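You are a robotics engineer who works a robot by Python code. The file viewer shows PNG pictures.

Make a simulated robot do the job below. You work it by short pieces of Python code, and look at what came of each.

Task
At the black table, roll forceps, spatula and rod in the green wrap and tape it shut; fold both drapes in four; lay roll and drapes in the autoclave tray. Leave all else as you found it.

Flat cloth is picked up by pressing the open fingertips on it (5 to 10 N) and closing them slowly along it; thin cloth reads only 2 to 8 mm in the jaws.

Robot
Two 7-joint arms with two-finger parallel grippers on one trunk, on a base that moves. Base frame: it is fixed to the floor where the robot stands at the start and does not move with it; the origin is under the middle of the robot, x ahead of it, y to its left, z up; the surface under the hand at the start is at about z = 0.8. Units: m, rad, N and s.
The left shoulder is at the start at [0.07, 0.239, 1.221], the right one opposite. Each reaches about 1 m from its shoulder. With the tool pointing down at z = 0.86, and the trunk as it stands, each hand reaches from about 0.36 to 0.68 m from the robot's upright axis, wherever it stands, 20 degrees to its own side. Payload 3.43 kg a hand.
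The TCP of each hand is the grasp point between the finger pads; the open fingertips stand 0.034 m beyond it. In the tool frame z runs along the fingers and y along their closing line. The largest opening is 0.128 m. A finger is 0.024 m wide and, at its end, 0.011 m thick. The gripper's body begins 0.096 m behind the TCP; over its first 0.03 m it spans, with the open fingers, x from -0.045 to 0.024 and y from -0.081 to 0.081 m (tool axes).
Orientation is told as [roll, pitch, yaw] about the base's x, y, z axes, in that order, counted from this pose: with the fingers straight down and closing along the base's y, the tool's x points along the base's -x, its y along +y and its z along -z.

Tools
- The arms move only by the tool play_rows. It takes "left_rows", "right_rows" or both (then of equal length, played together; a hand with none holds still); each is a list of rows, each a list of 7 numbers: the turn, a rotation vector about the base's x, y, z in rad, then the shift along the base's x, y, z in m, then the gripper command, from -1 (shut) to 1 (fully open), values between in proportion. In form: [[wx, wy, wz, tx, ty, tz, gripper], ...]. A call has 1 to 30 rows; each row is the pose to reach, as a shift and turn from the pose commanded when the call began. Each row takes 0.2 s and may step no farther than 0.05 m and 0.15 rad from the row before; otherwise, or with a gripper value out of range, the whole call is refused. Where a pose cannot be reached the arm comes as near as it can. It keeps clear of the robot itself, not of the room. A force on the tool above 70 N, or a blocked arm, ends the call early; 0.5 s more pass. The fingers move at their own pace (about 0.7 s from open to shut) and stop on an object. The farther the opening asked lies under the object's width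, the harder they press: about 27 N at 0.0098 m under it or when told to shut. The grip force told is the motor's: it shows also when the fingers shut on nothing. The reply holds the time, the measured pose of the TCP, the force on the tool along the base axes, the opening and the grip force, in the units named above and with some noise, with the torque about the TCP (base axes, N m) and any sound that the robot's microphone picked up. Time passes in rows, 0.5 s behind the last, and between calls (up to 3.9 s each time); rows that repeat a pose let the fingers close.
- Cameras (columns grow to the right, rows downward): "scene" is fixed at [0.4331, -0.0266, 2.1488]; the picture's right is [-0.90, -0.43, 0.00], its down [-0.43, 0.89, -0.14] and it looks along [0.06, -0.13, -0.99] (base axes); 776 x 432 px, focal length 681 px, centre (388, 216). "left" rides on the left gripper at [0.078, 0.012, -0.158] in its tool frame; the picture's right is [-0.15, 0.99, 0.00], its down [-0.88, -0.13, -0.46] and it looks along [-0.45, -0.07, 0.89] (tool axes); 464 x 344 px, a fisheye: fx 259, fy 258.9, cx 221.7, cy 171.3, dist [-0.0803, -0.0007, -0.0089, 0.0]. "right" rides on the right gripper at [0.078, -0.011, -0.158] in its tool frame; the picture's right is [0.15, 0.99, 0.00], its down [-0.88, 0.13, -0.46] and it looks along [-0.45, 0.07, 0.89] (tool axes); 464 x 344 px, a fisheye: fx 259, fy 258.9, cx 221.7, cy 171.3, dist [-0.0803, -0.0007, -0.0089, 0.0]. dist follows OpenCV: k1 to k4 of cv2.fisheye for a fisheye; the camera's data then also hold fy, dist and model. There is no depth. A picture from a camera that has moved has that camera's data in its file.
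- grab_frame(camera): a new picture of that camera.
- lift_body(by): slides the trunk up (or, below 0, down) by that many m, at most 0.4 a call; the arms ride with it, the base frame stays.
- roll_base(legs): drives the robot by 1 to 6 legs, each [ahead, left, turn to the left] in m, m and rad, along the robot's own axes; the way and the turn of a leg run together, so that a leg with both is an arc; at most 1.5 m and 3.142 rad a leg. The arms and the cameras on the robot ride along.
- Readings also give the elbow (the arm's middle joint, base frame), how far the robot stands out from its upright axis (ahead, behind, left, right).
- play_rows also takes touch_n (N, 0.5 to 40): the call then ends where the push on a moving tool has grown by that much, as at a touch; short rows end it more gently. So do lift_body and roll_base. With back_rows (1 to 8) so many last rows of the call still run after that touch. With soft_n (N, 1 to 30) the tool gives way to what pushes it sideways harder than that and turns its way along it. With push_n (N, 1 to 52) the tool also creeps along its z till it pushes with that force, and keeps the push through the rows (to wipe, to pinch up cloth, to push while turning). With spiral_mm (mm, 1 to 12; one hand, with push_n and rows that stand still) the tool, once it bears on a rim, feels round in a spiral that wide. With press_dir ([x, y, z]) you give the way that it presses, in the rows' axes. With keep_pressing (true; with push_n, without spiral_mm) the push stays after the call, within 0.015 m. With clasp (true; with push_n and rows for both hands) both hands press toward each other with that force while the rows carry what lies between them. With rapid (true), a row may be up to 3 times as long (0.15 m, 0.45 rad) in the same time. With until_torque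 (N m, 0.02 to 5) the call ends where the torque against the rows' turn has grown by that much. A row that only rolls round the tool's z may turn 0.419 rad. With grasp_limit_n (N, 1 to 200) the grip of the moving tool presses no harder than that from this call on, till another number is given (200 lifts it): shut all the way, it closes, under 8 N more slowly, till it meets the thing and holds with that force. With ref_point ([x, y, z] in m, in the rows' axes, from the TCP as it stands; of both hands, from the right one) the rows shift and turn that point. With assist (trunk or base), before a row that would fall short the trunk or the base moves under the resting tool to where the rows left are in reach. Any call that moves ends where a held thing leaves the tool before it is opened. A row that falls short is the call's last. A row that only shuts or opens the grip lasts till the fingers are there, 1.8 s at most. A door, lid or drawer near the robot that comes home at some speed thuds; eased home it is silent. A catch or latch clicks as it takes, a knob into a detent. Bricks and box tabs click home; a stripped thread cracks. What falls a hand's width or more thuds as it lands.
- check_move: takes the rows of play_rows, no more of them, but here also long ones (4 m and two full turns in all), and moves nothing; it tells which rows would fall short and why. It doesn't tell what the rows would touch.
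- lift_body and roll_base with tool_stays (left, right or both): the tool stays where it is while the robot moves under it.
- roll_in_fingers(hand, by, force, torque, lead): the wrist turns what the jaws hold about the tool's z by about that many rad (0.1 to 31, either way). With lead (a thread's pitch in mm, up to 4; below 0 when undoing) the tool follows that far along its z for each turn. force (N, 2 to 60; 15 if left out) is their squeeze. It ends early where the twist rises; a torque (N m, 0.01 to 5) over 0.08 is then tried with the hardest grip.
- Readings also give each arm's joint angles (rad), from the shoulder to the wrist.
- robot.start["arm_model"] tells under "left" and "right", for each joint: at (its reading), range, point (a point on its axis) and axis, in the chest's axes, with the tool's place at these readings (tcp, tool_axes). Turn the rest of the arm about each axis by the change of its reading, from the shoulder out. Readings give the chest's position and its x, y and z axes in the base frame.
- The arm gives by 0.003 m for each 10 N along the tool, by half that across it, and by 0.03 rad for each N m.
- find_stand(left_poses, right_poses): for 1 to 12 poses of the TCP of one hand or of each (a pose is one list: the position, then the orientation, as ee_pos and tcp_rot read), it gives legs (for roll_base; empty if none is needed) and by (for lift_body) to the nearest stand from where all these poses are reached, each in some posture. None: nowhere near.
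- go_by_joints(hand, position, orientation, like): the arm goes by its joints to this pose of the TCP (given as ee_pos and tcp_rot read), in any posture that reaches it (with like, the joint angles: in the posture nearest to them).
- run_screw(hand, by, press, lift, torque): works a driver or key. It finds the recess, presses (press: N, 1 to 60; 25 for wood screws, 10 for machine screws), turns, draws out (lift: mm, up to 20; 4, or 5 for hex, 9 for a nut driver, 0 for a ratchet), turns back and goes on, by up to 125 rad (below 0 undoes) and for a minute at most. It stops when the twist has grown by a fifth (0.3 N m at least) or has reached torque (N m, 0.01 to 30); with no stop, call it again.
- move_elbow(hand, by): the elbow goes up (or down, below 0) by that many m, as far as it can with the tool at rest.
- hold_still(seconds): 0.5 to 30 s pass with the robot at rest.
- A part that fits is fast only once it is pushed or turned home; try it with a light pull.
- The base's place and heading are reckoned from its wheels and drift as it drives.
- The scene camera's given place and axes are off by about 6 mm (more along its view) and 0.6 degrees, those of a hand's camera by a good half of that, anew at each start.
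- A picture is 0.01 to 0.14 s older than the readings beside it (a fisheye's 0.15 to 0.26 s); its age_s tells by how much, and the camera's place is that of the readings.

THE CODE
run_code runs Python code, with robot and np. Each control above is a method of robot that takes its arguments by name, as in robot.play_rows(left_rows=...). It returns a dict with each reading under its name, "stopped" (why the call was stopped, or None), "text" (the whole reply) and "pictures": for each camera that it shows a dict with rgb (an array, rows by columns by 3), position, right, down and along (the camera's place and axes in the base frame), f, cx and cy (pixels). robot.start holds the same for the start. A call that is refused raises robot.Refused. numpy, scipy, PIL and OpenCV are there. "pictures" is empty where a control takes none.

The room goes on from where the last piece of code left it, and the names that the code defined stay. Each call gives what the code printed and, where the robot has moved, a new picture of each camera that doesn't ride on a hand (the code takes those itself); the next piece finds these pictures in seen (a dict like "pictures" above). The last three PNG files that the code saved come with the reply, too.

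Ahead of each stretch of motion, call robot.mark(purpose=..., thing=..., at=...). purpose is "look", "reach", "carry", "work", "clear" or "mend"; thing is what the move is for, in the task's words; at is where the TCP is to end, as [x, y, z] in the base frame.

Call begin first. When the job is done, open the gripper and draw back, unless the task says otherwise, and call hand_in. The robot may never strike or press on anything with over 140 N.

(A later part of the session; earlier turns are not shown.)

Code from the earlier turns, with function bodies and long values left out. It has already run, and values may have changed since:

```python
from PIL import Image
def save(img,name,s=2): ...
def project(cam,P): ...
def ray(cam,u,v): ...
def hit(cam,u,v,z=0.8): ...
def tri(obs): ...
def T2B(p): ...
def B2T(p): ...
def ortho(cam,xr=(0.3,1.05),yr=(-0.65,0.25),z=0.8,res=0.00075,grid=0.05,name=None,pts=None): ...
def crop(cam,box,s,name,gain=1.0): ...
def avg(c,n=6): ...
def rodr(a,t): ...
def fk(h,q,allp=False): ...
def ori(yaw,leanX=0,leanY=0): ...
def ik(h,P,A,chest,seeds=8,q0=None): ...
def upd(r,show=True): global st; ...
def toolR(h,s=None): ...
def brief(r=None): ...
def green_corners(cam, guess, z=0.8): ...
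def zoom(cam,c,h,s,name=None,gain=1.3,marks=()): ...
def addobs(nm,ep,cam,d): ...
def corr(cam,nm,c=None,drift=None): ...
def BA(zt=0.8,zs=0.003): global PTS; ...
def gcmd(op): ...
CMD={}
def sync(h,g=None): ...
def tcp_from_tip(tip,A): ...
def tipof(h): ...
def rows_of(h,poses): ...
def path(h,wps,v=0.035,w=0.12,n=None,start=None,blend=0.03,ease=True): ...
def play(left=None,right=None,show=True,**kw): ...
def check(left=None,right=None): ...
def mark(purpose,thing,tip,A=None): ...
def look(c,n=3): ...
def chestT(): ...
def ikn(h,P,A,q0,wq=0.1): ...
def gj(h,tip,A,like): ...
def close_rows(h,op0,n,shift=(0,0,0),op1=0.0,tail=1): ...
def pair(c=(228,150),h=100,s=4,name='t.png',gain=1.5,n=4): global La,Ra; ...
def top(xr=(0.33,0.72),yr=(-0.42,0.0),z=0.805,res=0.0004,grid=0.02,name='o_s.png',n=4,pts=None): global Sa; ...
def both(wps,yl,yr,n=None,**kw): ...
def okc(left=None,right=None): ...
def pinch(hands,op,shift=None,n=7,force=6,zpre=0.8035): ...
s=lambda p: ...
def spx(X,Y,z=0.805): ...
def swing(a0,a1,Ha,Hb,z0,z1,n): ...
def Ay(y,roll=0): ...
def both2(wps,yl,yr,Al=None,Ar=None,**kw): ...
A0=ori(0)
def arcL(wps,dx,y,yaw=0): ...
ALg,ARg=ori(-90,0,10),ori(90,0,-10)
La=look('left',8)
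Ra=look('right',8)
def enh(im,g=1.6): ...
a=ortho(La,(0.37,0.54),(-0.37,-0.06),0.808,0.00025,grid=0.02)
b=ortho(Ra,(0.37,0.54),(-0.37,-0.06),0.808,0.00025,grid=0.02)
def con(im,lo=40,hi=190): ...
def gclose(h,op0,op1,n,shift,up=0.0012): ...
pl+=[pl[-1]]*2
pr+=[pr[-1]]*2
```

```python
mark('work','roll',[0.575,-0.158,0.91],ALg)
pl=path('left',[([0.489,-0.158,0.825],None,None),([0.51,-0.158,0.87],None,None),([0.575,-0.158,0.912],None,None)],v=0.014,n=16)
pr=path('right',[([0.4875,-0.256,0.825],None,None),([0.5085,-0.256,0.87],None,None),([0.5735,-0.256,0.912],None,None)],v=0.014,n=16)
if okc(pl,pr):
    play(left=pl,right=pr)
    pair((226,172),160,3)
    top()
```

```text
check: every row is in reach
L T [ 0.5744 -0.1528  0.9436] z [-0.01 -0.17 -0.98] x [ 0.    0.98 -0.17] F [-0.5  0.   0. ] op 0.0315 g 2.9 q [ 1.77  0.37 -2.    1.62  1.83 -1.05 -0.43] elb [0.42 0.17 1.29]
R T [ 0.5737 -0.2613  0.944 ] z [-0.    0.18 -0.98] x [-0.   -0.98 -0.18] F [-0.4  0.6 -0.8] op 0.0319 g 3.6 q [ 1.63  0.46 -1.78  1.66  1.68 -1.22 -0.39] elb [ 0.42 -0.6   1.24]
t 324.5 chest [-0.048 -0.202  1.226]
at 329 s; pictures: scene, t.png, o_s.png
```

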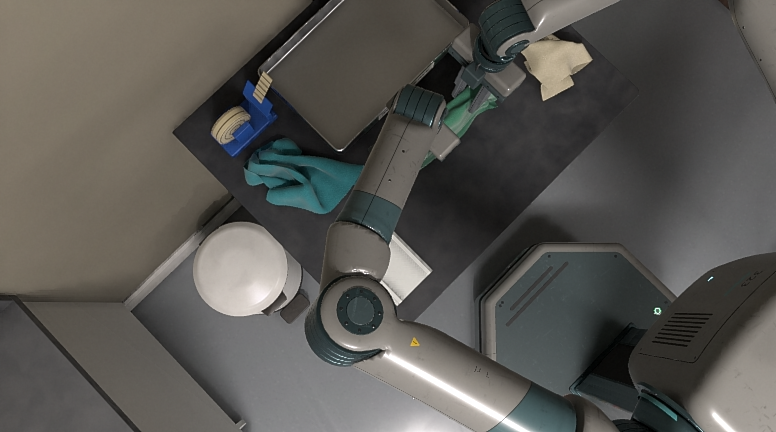

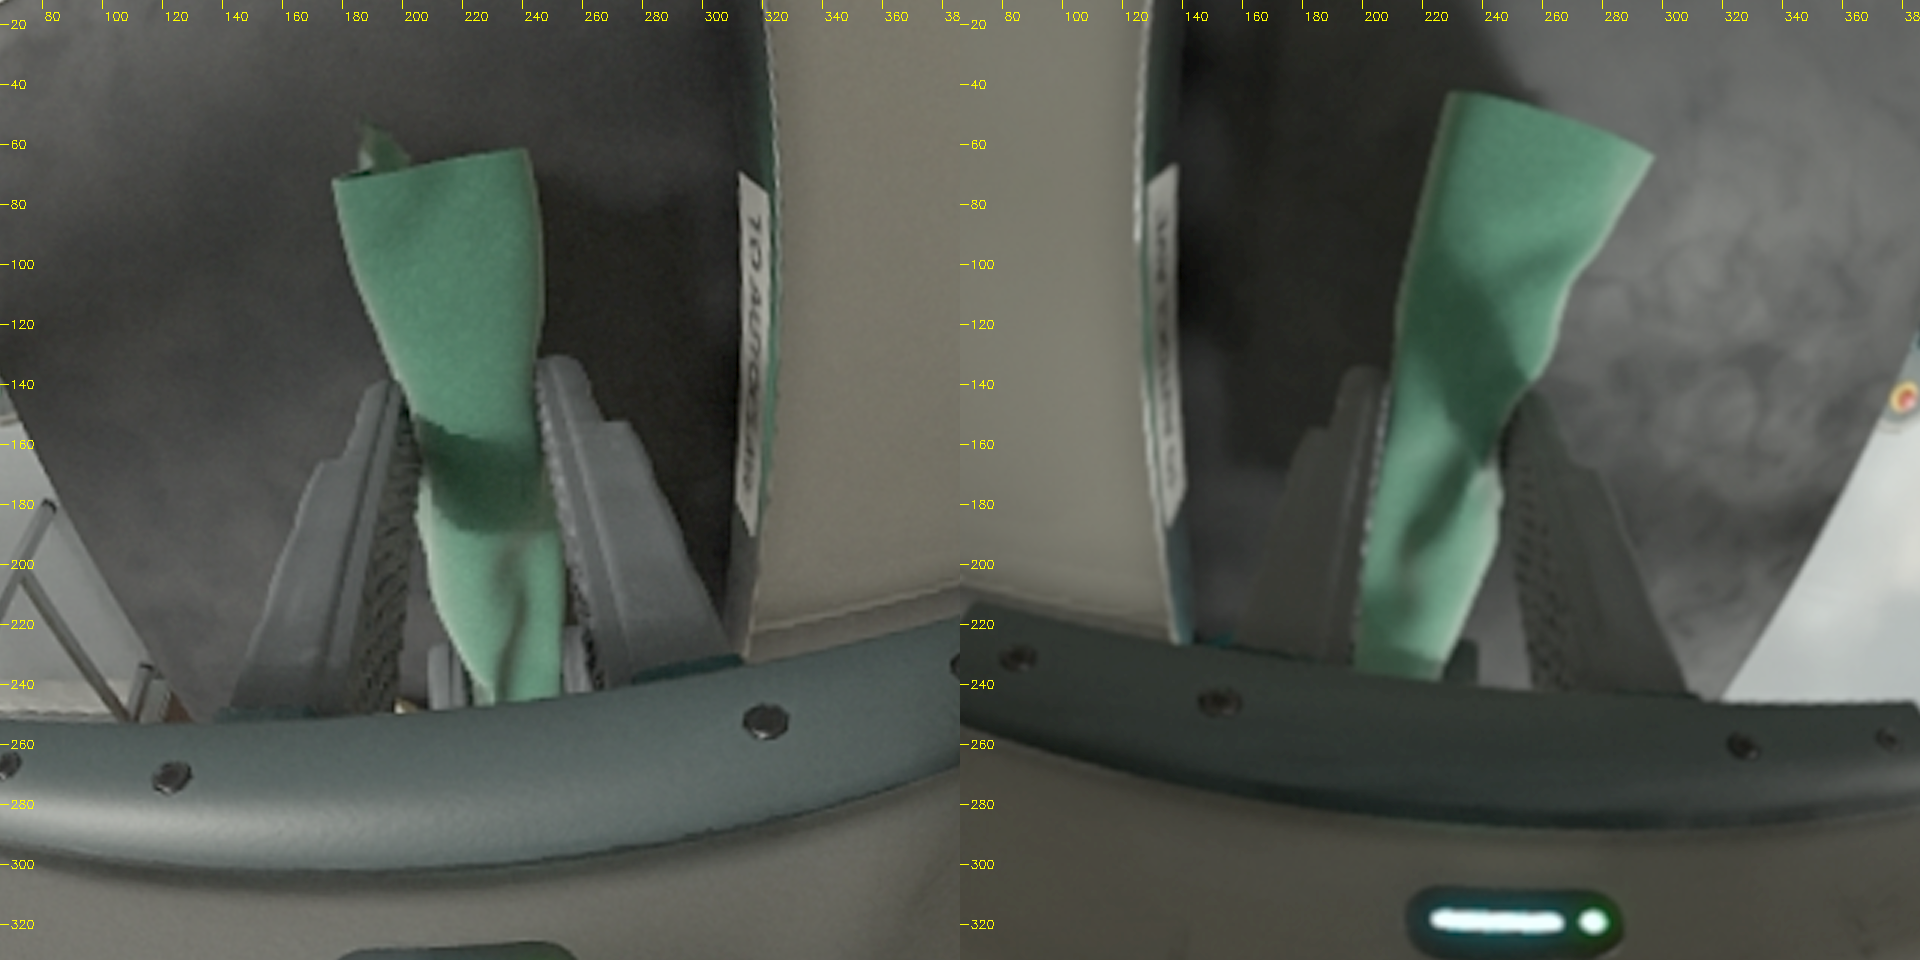

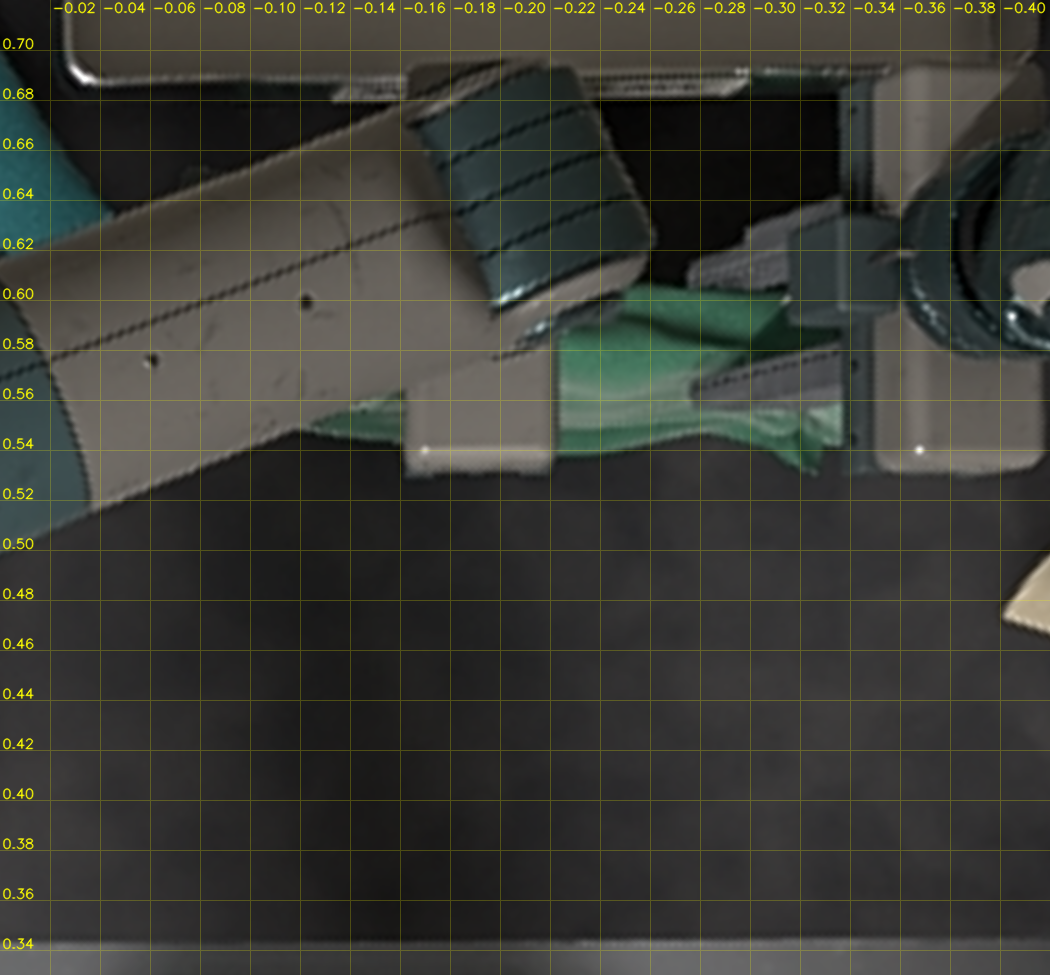

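```python
Sa=look('scene',10)
a=ortho(Sa,(0.51,0.63),(-0.37,-0.08),0.805,0.00017,grid=0.02)
Image.fromarray(con(a,15,170)).save('o_s.png')
Image.fromarray(np.hstack([zoom(La,(200,75),45,9,gain=1.6),zoom(Ra,(260,70),45,9,gain=1.6)])).save('t.png')
```

```text
at 329 s; pictures: o_s.png, t.png
```

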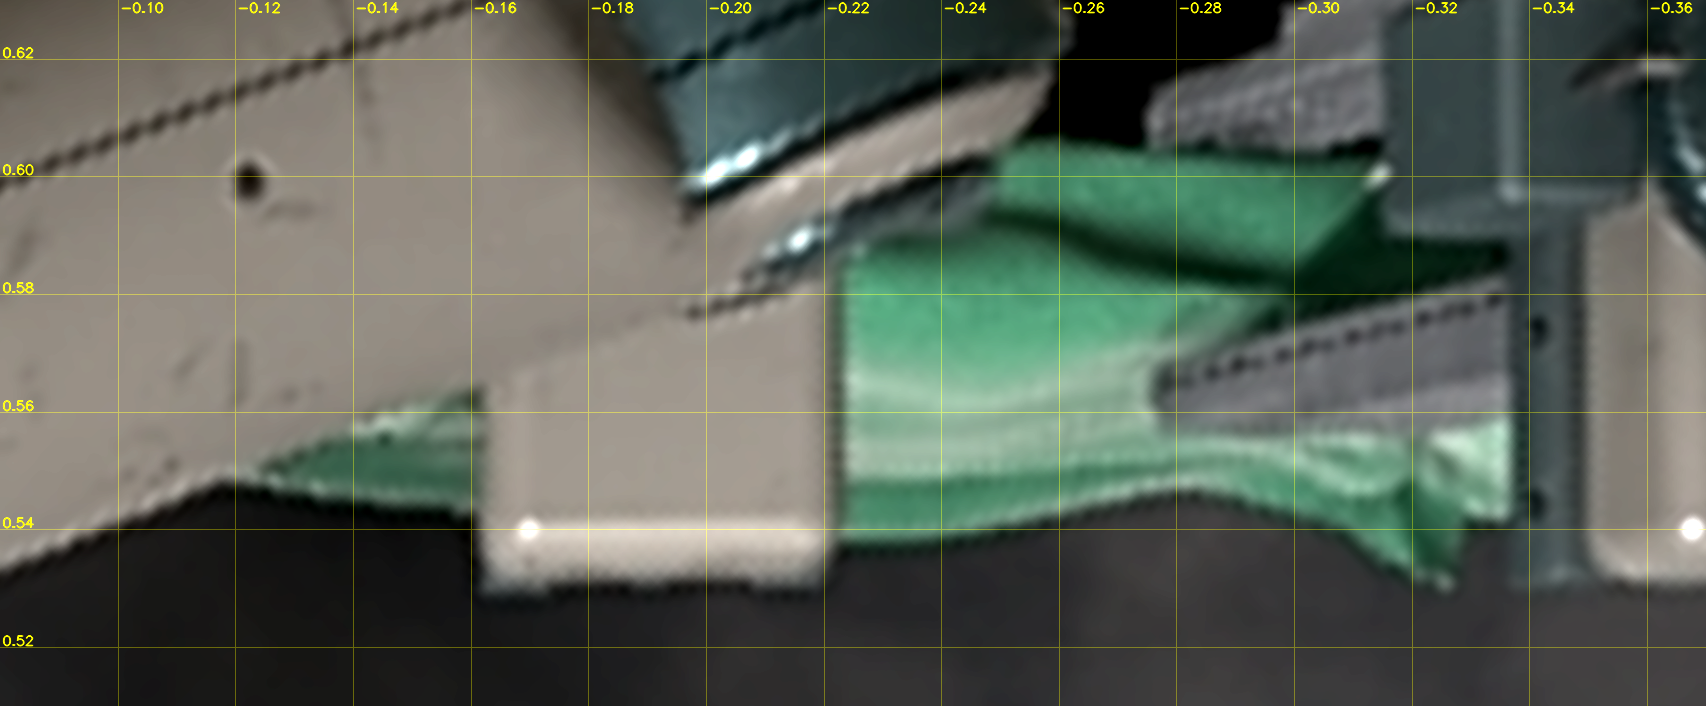

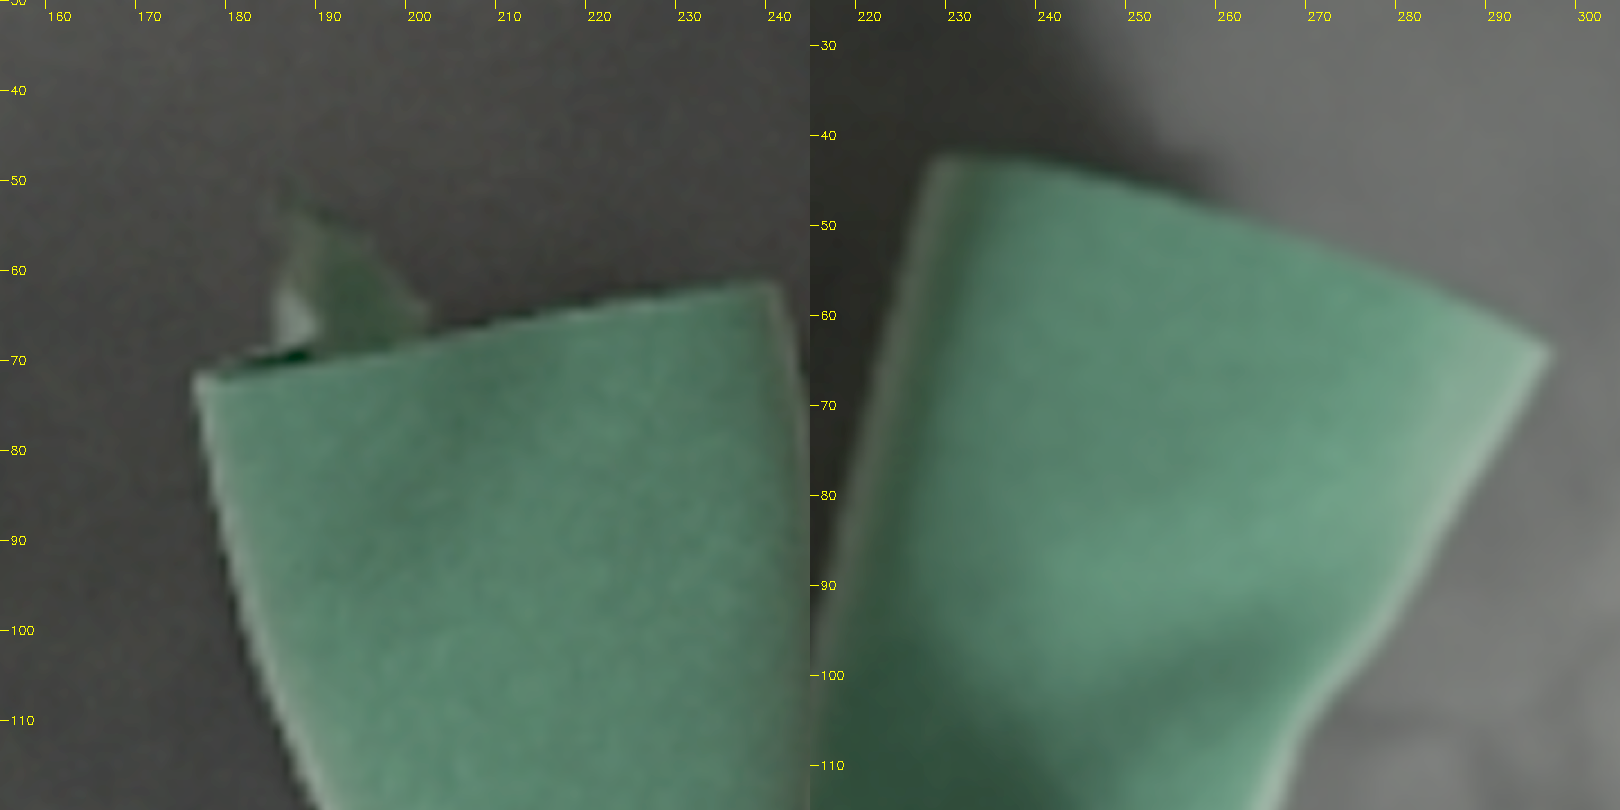

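```python
mark('work','roll',[0.455,-0.158,0.806],ALg)
W=[(0.570,0.894),(0.535,0.866),(0.497,0.835),(0.466,0.813),(0.455,0.8065)]
pl=path('left',[([x,-0.158,z],None,None) for x,z in W],v=0.014,blend=0.015)
pr=path('right',[([x-0.0012,-0.256,z],None,None) for x,z in W],v=0.014,blend=0.015,n=len(pl))
if okc(pl,pr):
    play(left=pl,right=pr)
    pair((226,172),160,3)
    top()
```

```text
check: every row is in reach
L T [ 0.4549 -0.1526  0.8394] z [-0.   -0.17 -0.98] x [-0.    0.98 -0.17] F [0.3 0.  2.6] op 0.0312 g 2.3 q [ 1.68  0.38 -2.16  1.96  1.44 -0.85  0.01] elb [0.42 0.17 1.25]
R T [ 0.4544 -0.2613  0.8393] z [-0.    0.18 -0.98] x [-0.   -0.98 -0.18] F [1.4 0.3 1.7] op 0.0315 g 3.3 q [ 1.5   0.51 -1.92  1.98  1.35 -1.07 -0.04] elb [ 0.41 -0.62  1.19]
t 332.7 chest [-0.049 -0.203  1.227]
at 334 s; pictures: scene, t.png, o_s.png
```

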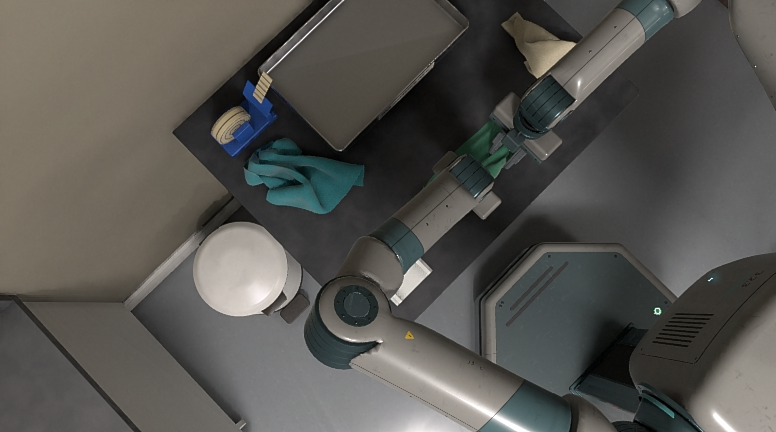

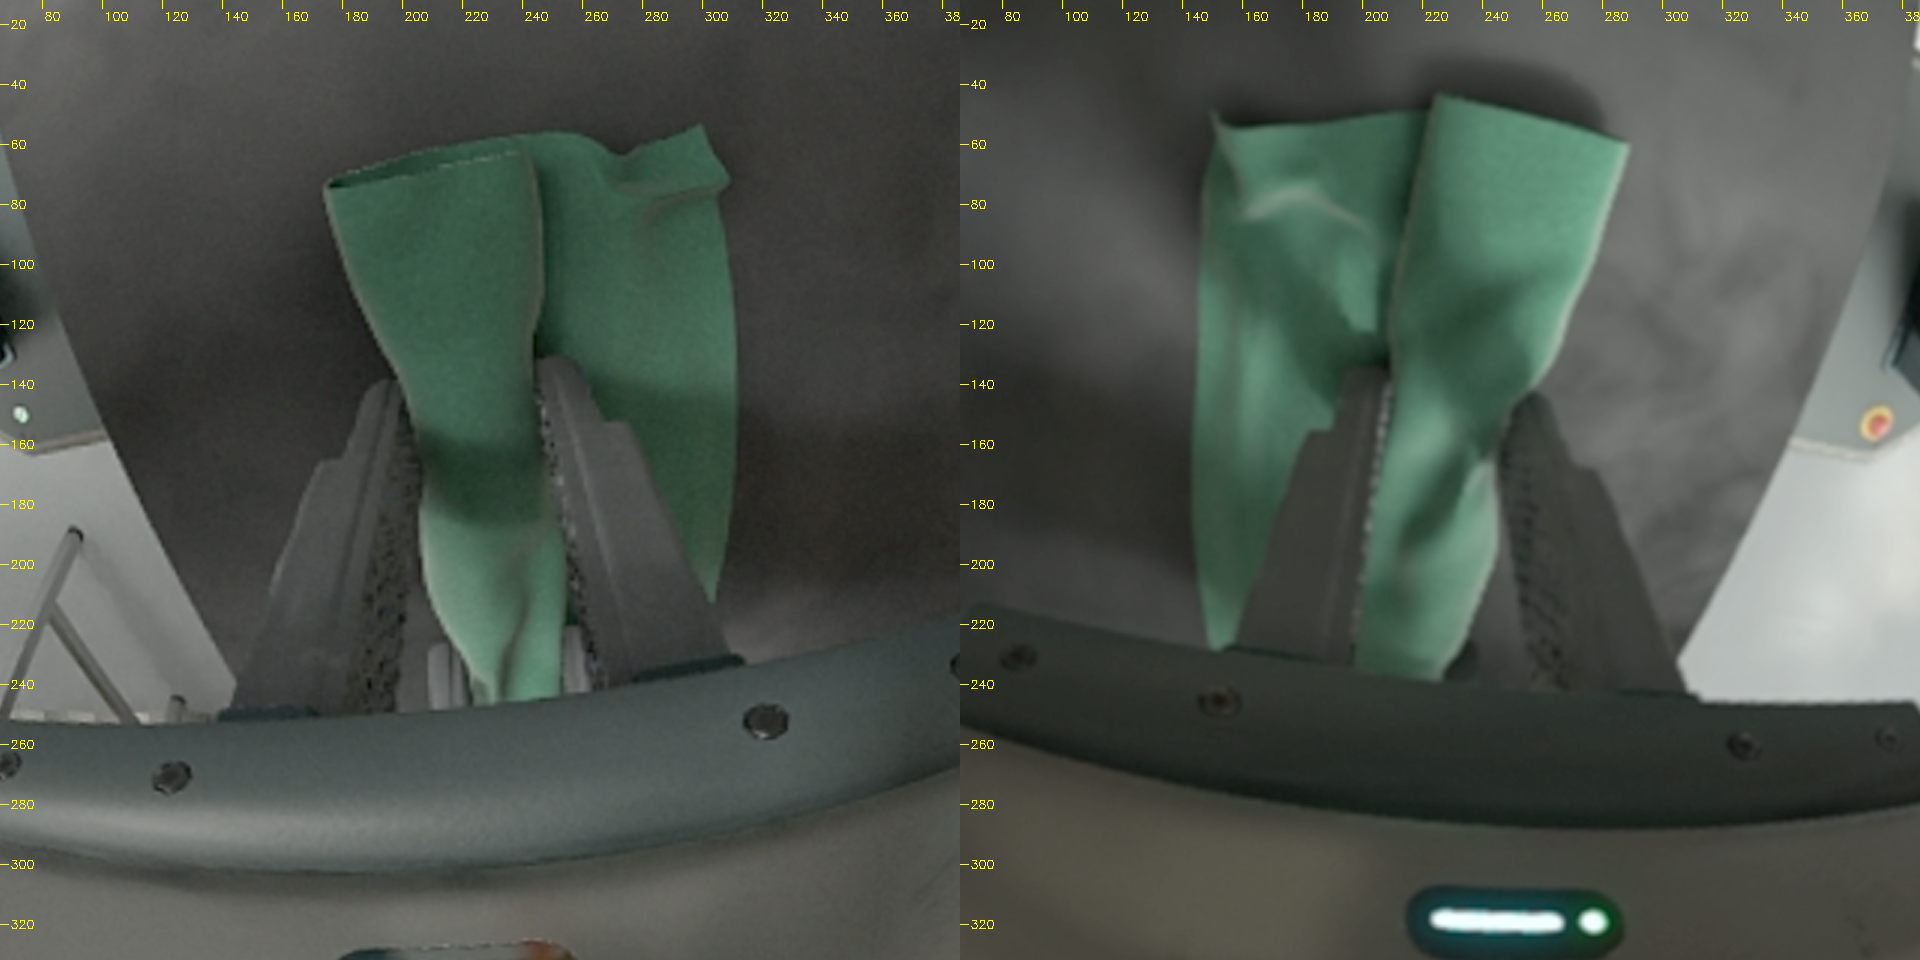

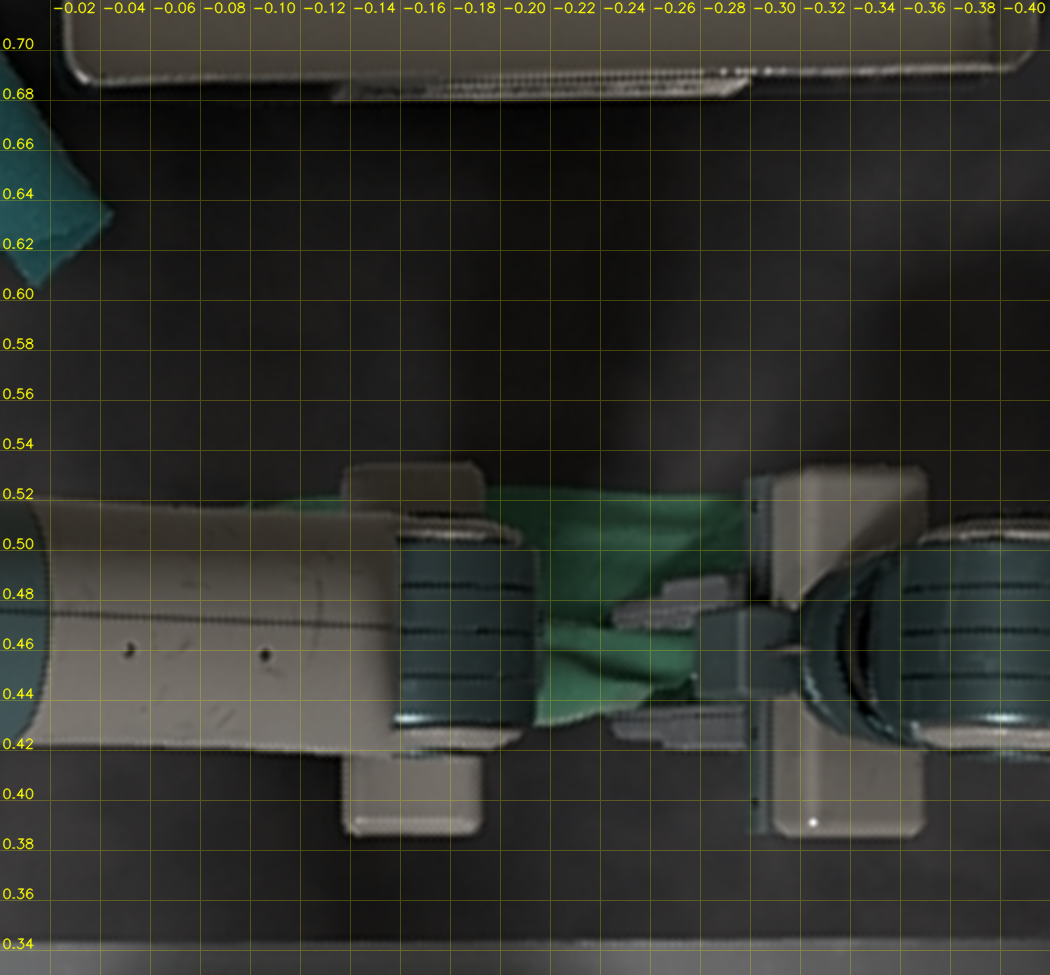

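```python
A20=ori(0,15)
ol=[(CMD['left']['p'],ALg,gcmd(0.036)),(CMD['left']['p']+[-0.001,0,0.001],ALg,gcmd(0.045)),(CMD['left']['p']+[-0.002,0,0.004],ALg,gcmd(0.052)),(CMD['left']['p']+[-0.002,0,0.012],ALg,gcmd(0.054))]
orr=[(CMD['right']['p'],ARg,gcmd(0.036)),(CMD['right']['p']+[-0.001,0,0.001],ARg,gcmd(0.045)),(CMD['right']['p']+[-0.002,0,0.004],ARg,gcmd(0.052)),(CMD['right']['p']+[-0.002,0,0.012],ARg,gcmd(0.054))]
pl=path('left',[([0.455,-0.15,0.852],ori(-86,0,10),None),([0.485,-0.11,0.868],ori(-45,7,6),gcmd(0.04)),([0.515,-0.103,0.85],A20,gcmd(0.0225))],start=s(ol),w=0.12,n=18)
pr=path('right',[([0.454,-0.264,0.852],ori(86,0,-10),None),([0.485,-0.31,0.868],ori(45,7,-6),gcmd(0.04)),([0.515,-0.322,0.85],A20,gcmd(0.0225))],start=s(orr),w=0.12,n=18)
if okc(ol+pl,orr+pr):
    mark('reach','green wrap',[0.515,-0.103,0.85],A20)
    play(left=ol+pl,right=orr+pr)
    pair((226,172),160,3)
    top()
```

```text
check: every row is in reach
L T [ 0.5228 -0.1032  0.8814] z [-0.26 -0.   -0.97] x [-0.97 -0.    0.26] F [ 0.1 -0.6  0. ] op 0.0217 g 0.0 q [ 1.76  0.3  -2.2   1.56  2.05 -1.13  1.  ] elb [0.43 0.14 1.29]
R T [ 0.5231 -0.321   0.8819] z [-0.26  0.   -0.97] x [-0.97  0.    0.26] F [-0.1  0.8  0.6] op 0.0236 g 0.1 q [ 1.59  0.45 -1.92  1.6   1.82 -1.35  1.08] elb [ 0.42 -0.6   1.22]
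t 344.4 chest [-0.048 -0.203  1.227]
at 344 s; pictures: scene, t.png, o_s.png
```

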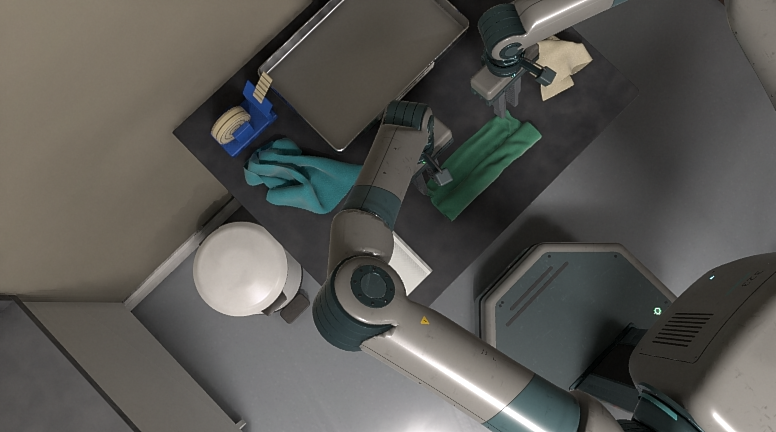

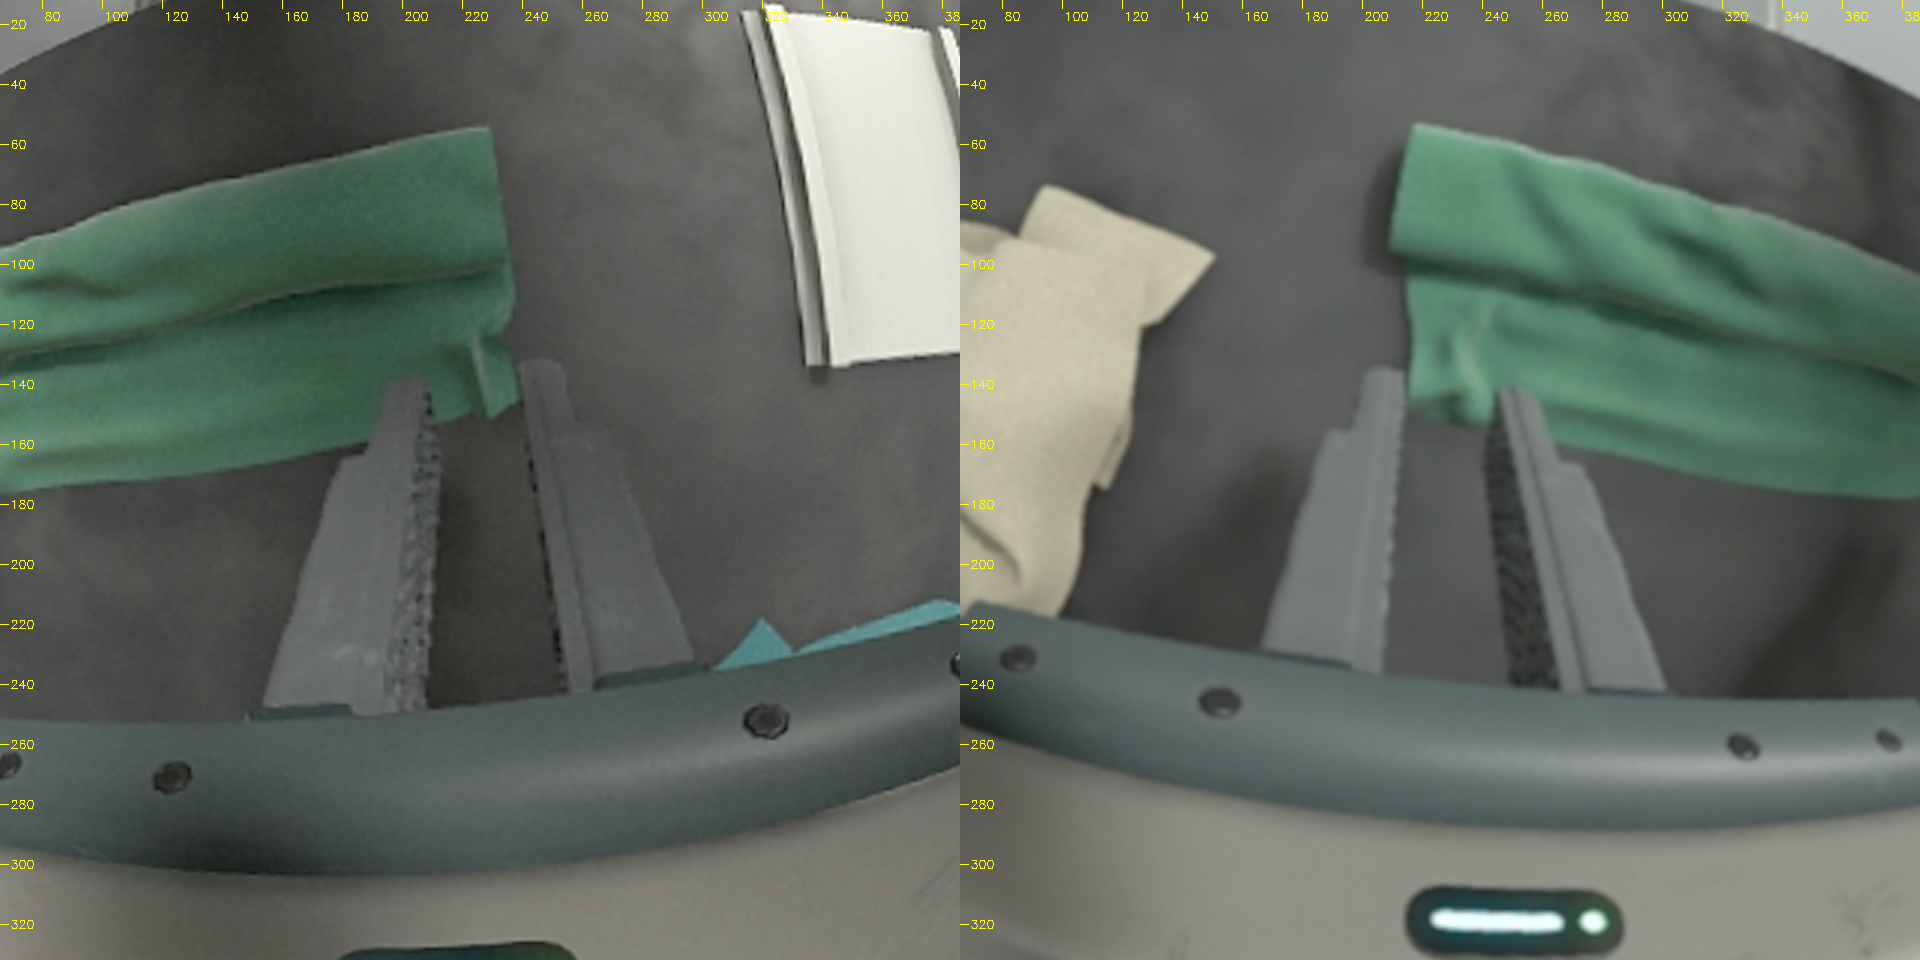

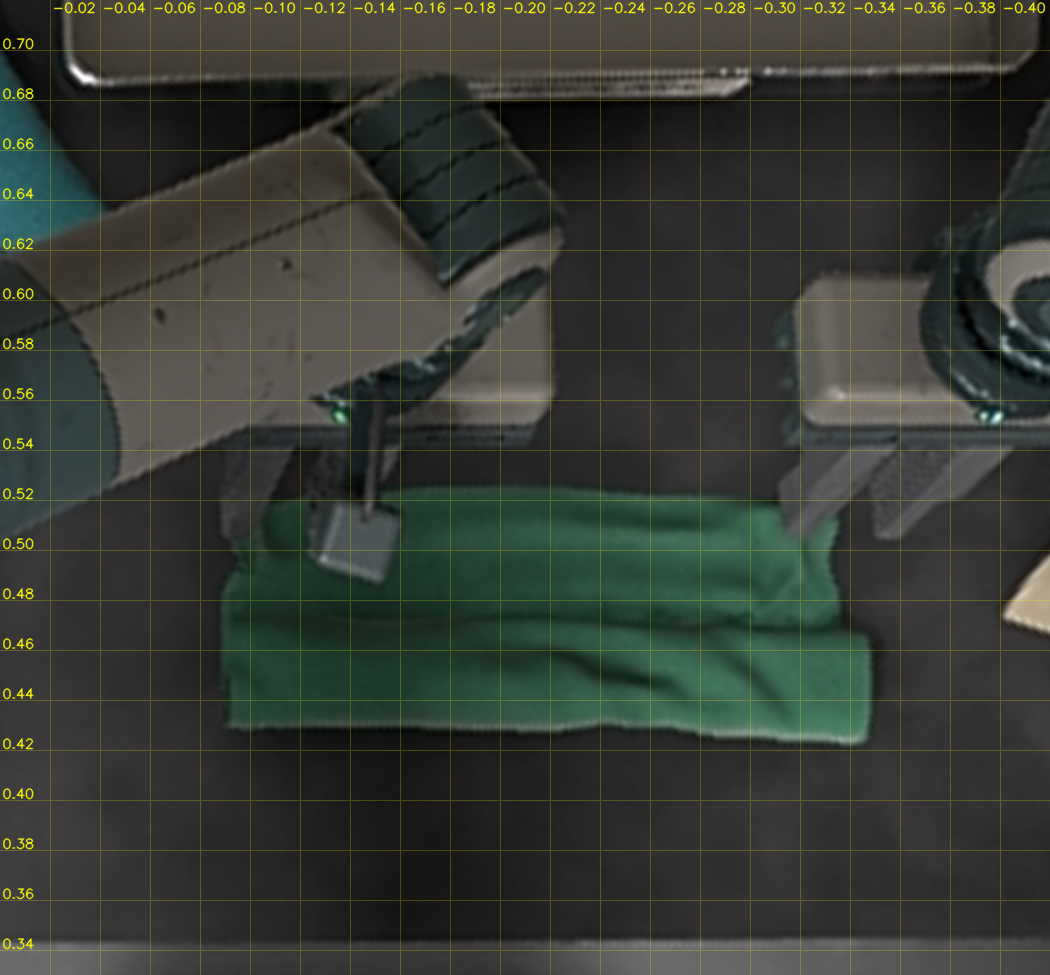

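```python
a=ortho(La,(0.41,0.55),(-0.19,-0.06),0.803,0.00015,grid=0.01);b=ortho(Ra,(0.41,0.55),(-0.37,-0.24),0.803,0.00015,grid=0.01)
Image.fromarray(np.hstack([con(a,20,140),con(b,30,190)])).save('o_l.png')
```

```text
at 344 s; pictures: o_l.png
```

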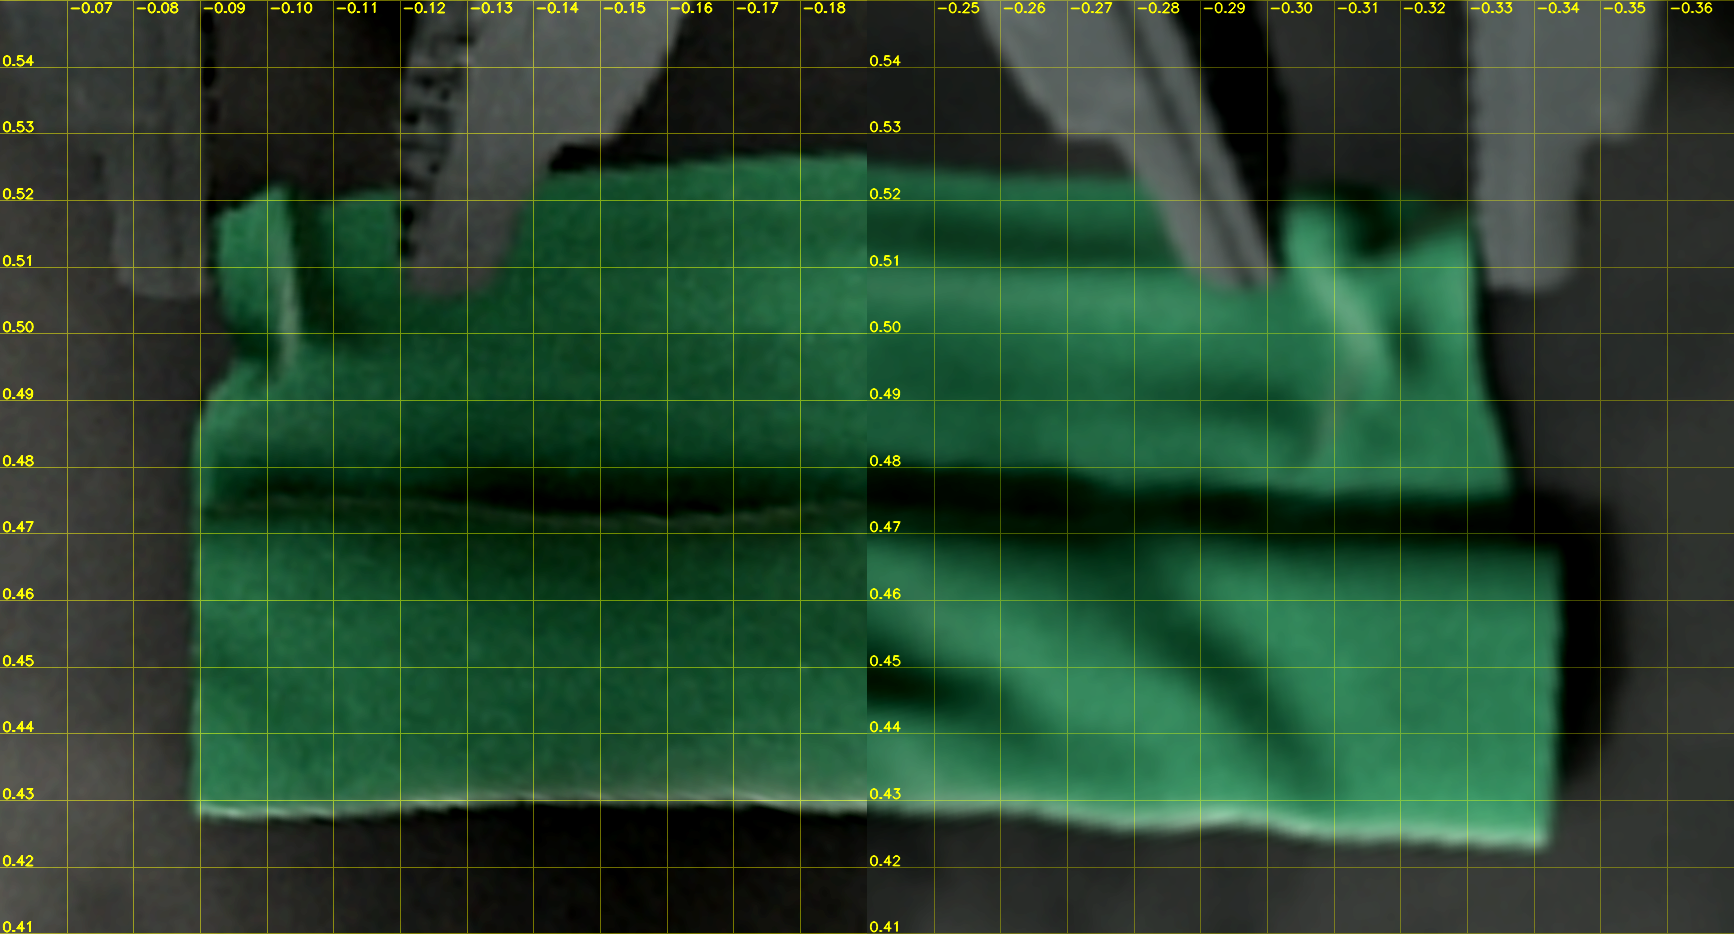

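```python
mark('reach','green wrap',[0.523,-0.106,0.801],A0)
pl=path('left',[([0.5225,-0.106,0.81],A0,gcmd(0.0215))],v=0.015,n=5)
pr=path('right',[([0.520,-0.3155,0.81],A0,gcmd(0.0215))],v=0.015,n=5)
play(left=pl,right=pr,show=False,grasp_limit_n=200)
pinch(['left','right'],0.0215,shift={'left':(0,-0.008,0),'right':(0,0.008,0)},force=5)
pair((226,130),70,6)
```

```text
pressed {'left': (array([ 0.5214, -0.1067,  0.801 ]), [0.8, 0.8, 5.2]), 'right': (array([ 0.5195, -0.3144,  0.8014]), [0.0, 1.0, 5.1])}
L T [ 0.522  -0.1143  0.8351] z [ 0.  0. -1.] x [-1. -0. -0.] F [-0.   1.3  5.3] op 0.0019 g 26.9 q [ 1.68  0.33 -2.17  1.74  1.58 -1.    1.37] elb [0.43 0.16 1.25]
R T [ 0.5194 -0.3063  0.8355] z [ 0.  0. -1.] x [-1. -0. -0.] F [-0.4 -0.9  4.6] op 0.0023 g 12.5 q [ 1.56  0.46 -1.99  1.78  1.46 -1.16  1.36] elb [ 0.42 -0.6   1.21]
t 349.6 chest [-0.049 -0.203  1.226]
at 350 s; pictures: scene, t.png
```

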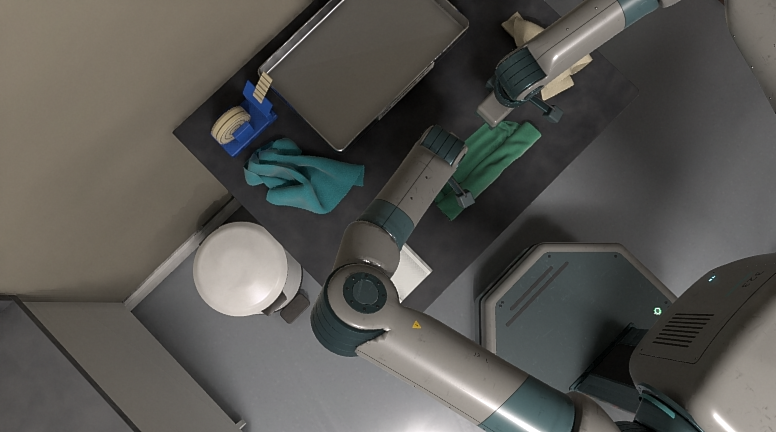

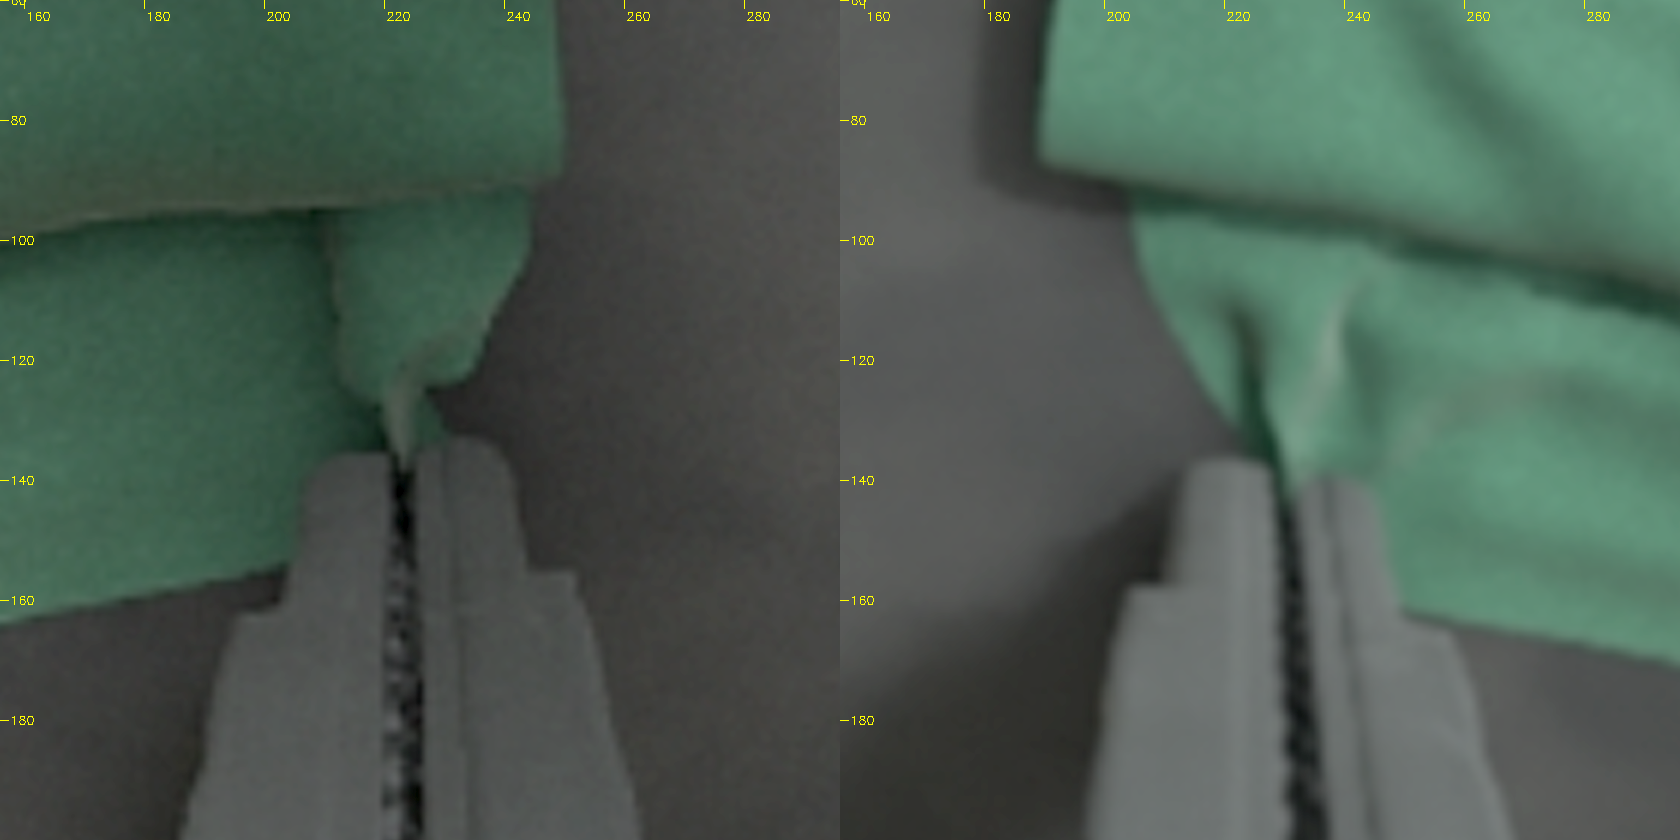

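```python
W=[(0.522,0.808,0),(0.517,0.821,-16),(0.502,0.838,-36),(0.483,0.846,-50),(0.468,0.842,-55)]
pl=path('left',[([x,-0.1135,z],ori(0,l),-1) for x,z,l in W],v=0.012,w=0.11,blend=0.008)
pr=path('right',[([x-0.003,-0.308,z],ori(0,l),-1) for x,z,l in W],v=0.012,w=0.11,blend=0.008,n=len(pl))
if okc(pl,pr):
    mark('work','green wrap',[0.468,-0.1135,0.842],ori(0,-55))
    play(left=pl,right=pr)
    pair((226,150),140,3)
    top((0.39,0.55),(-0.38,-0.06),z=0.82,res=0.0002,n=8)
```

```text
check: every row is in reach
L T [ 0.4397 -0.1138  0.8607] z [ 0.82 -0.01 -0.58] x [-0.58  0.   -0.82] F [-2.7  1.2  2.3] op 0.0019 g 26.9 q [ 1.43  0.27 -2.31  2.38  0.18 -1.85  2.34] elb [0.43 0.13 1.15]
R T [ 0.4372 -0.3076  0.8606] z [ 0.82 -0.   -0.58] x [-0.58 -0.   -0.82] F [-0.4 -0.5 -1.2] op 0.0023 g 12.9 q [ 1.38  0.36 -2.26  2.41  0.12 -1.88  2.25] elb [ 0.42 -0.57  1.13]
t 352.8 chest [-0.049 -0.202  1.225]
at 353 s; pictures: scene, t.png, o_s.png
```

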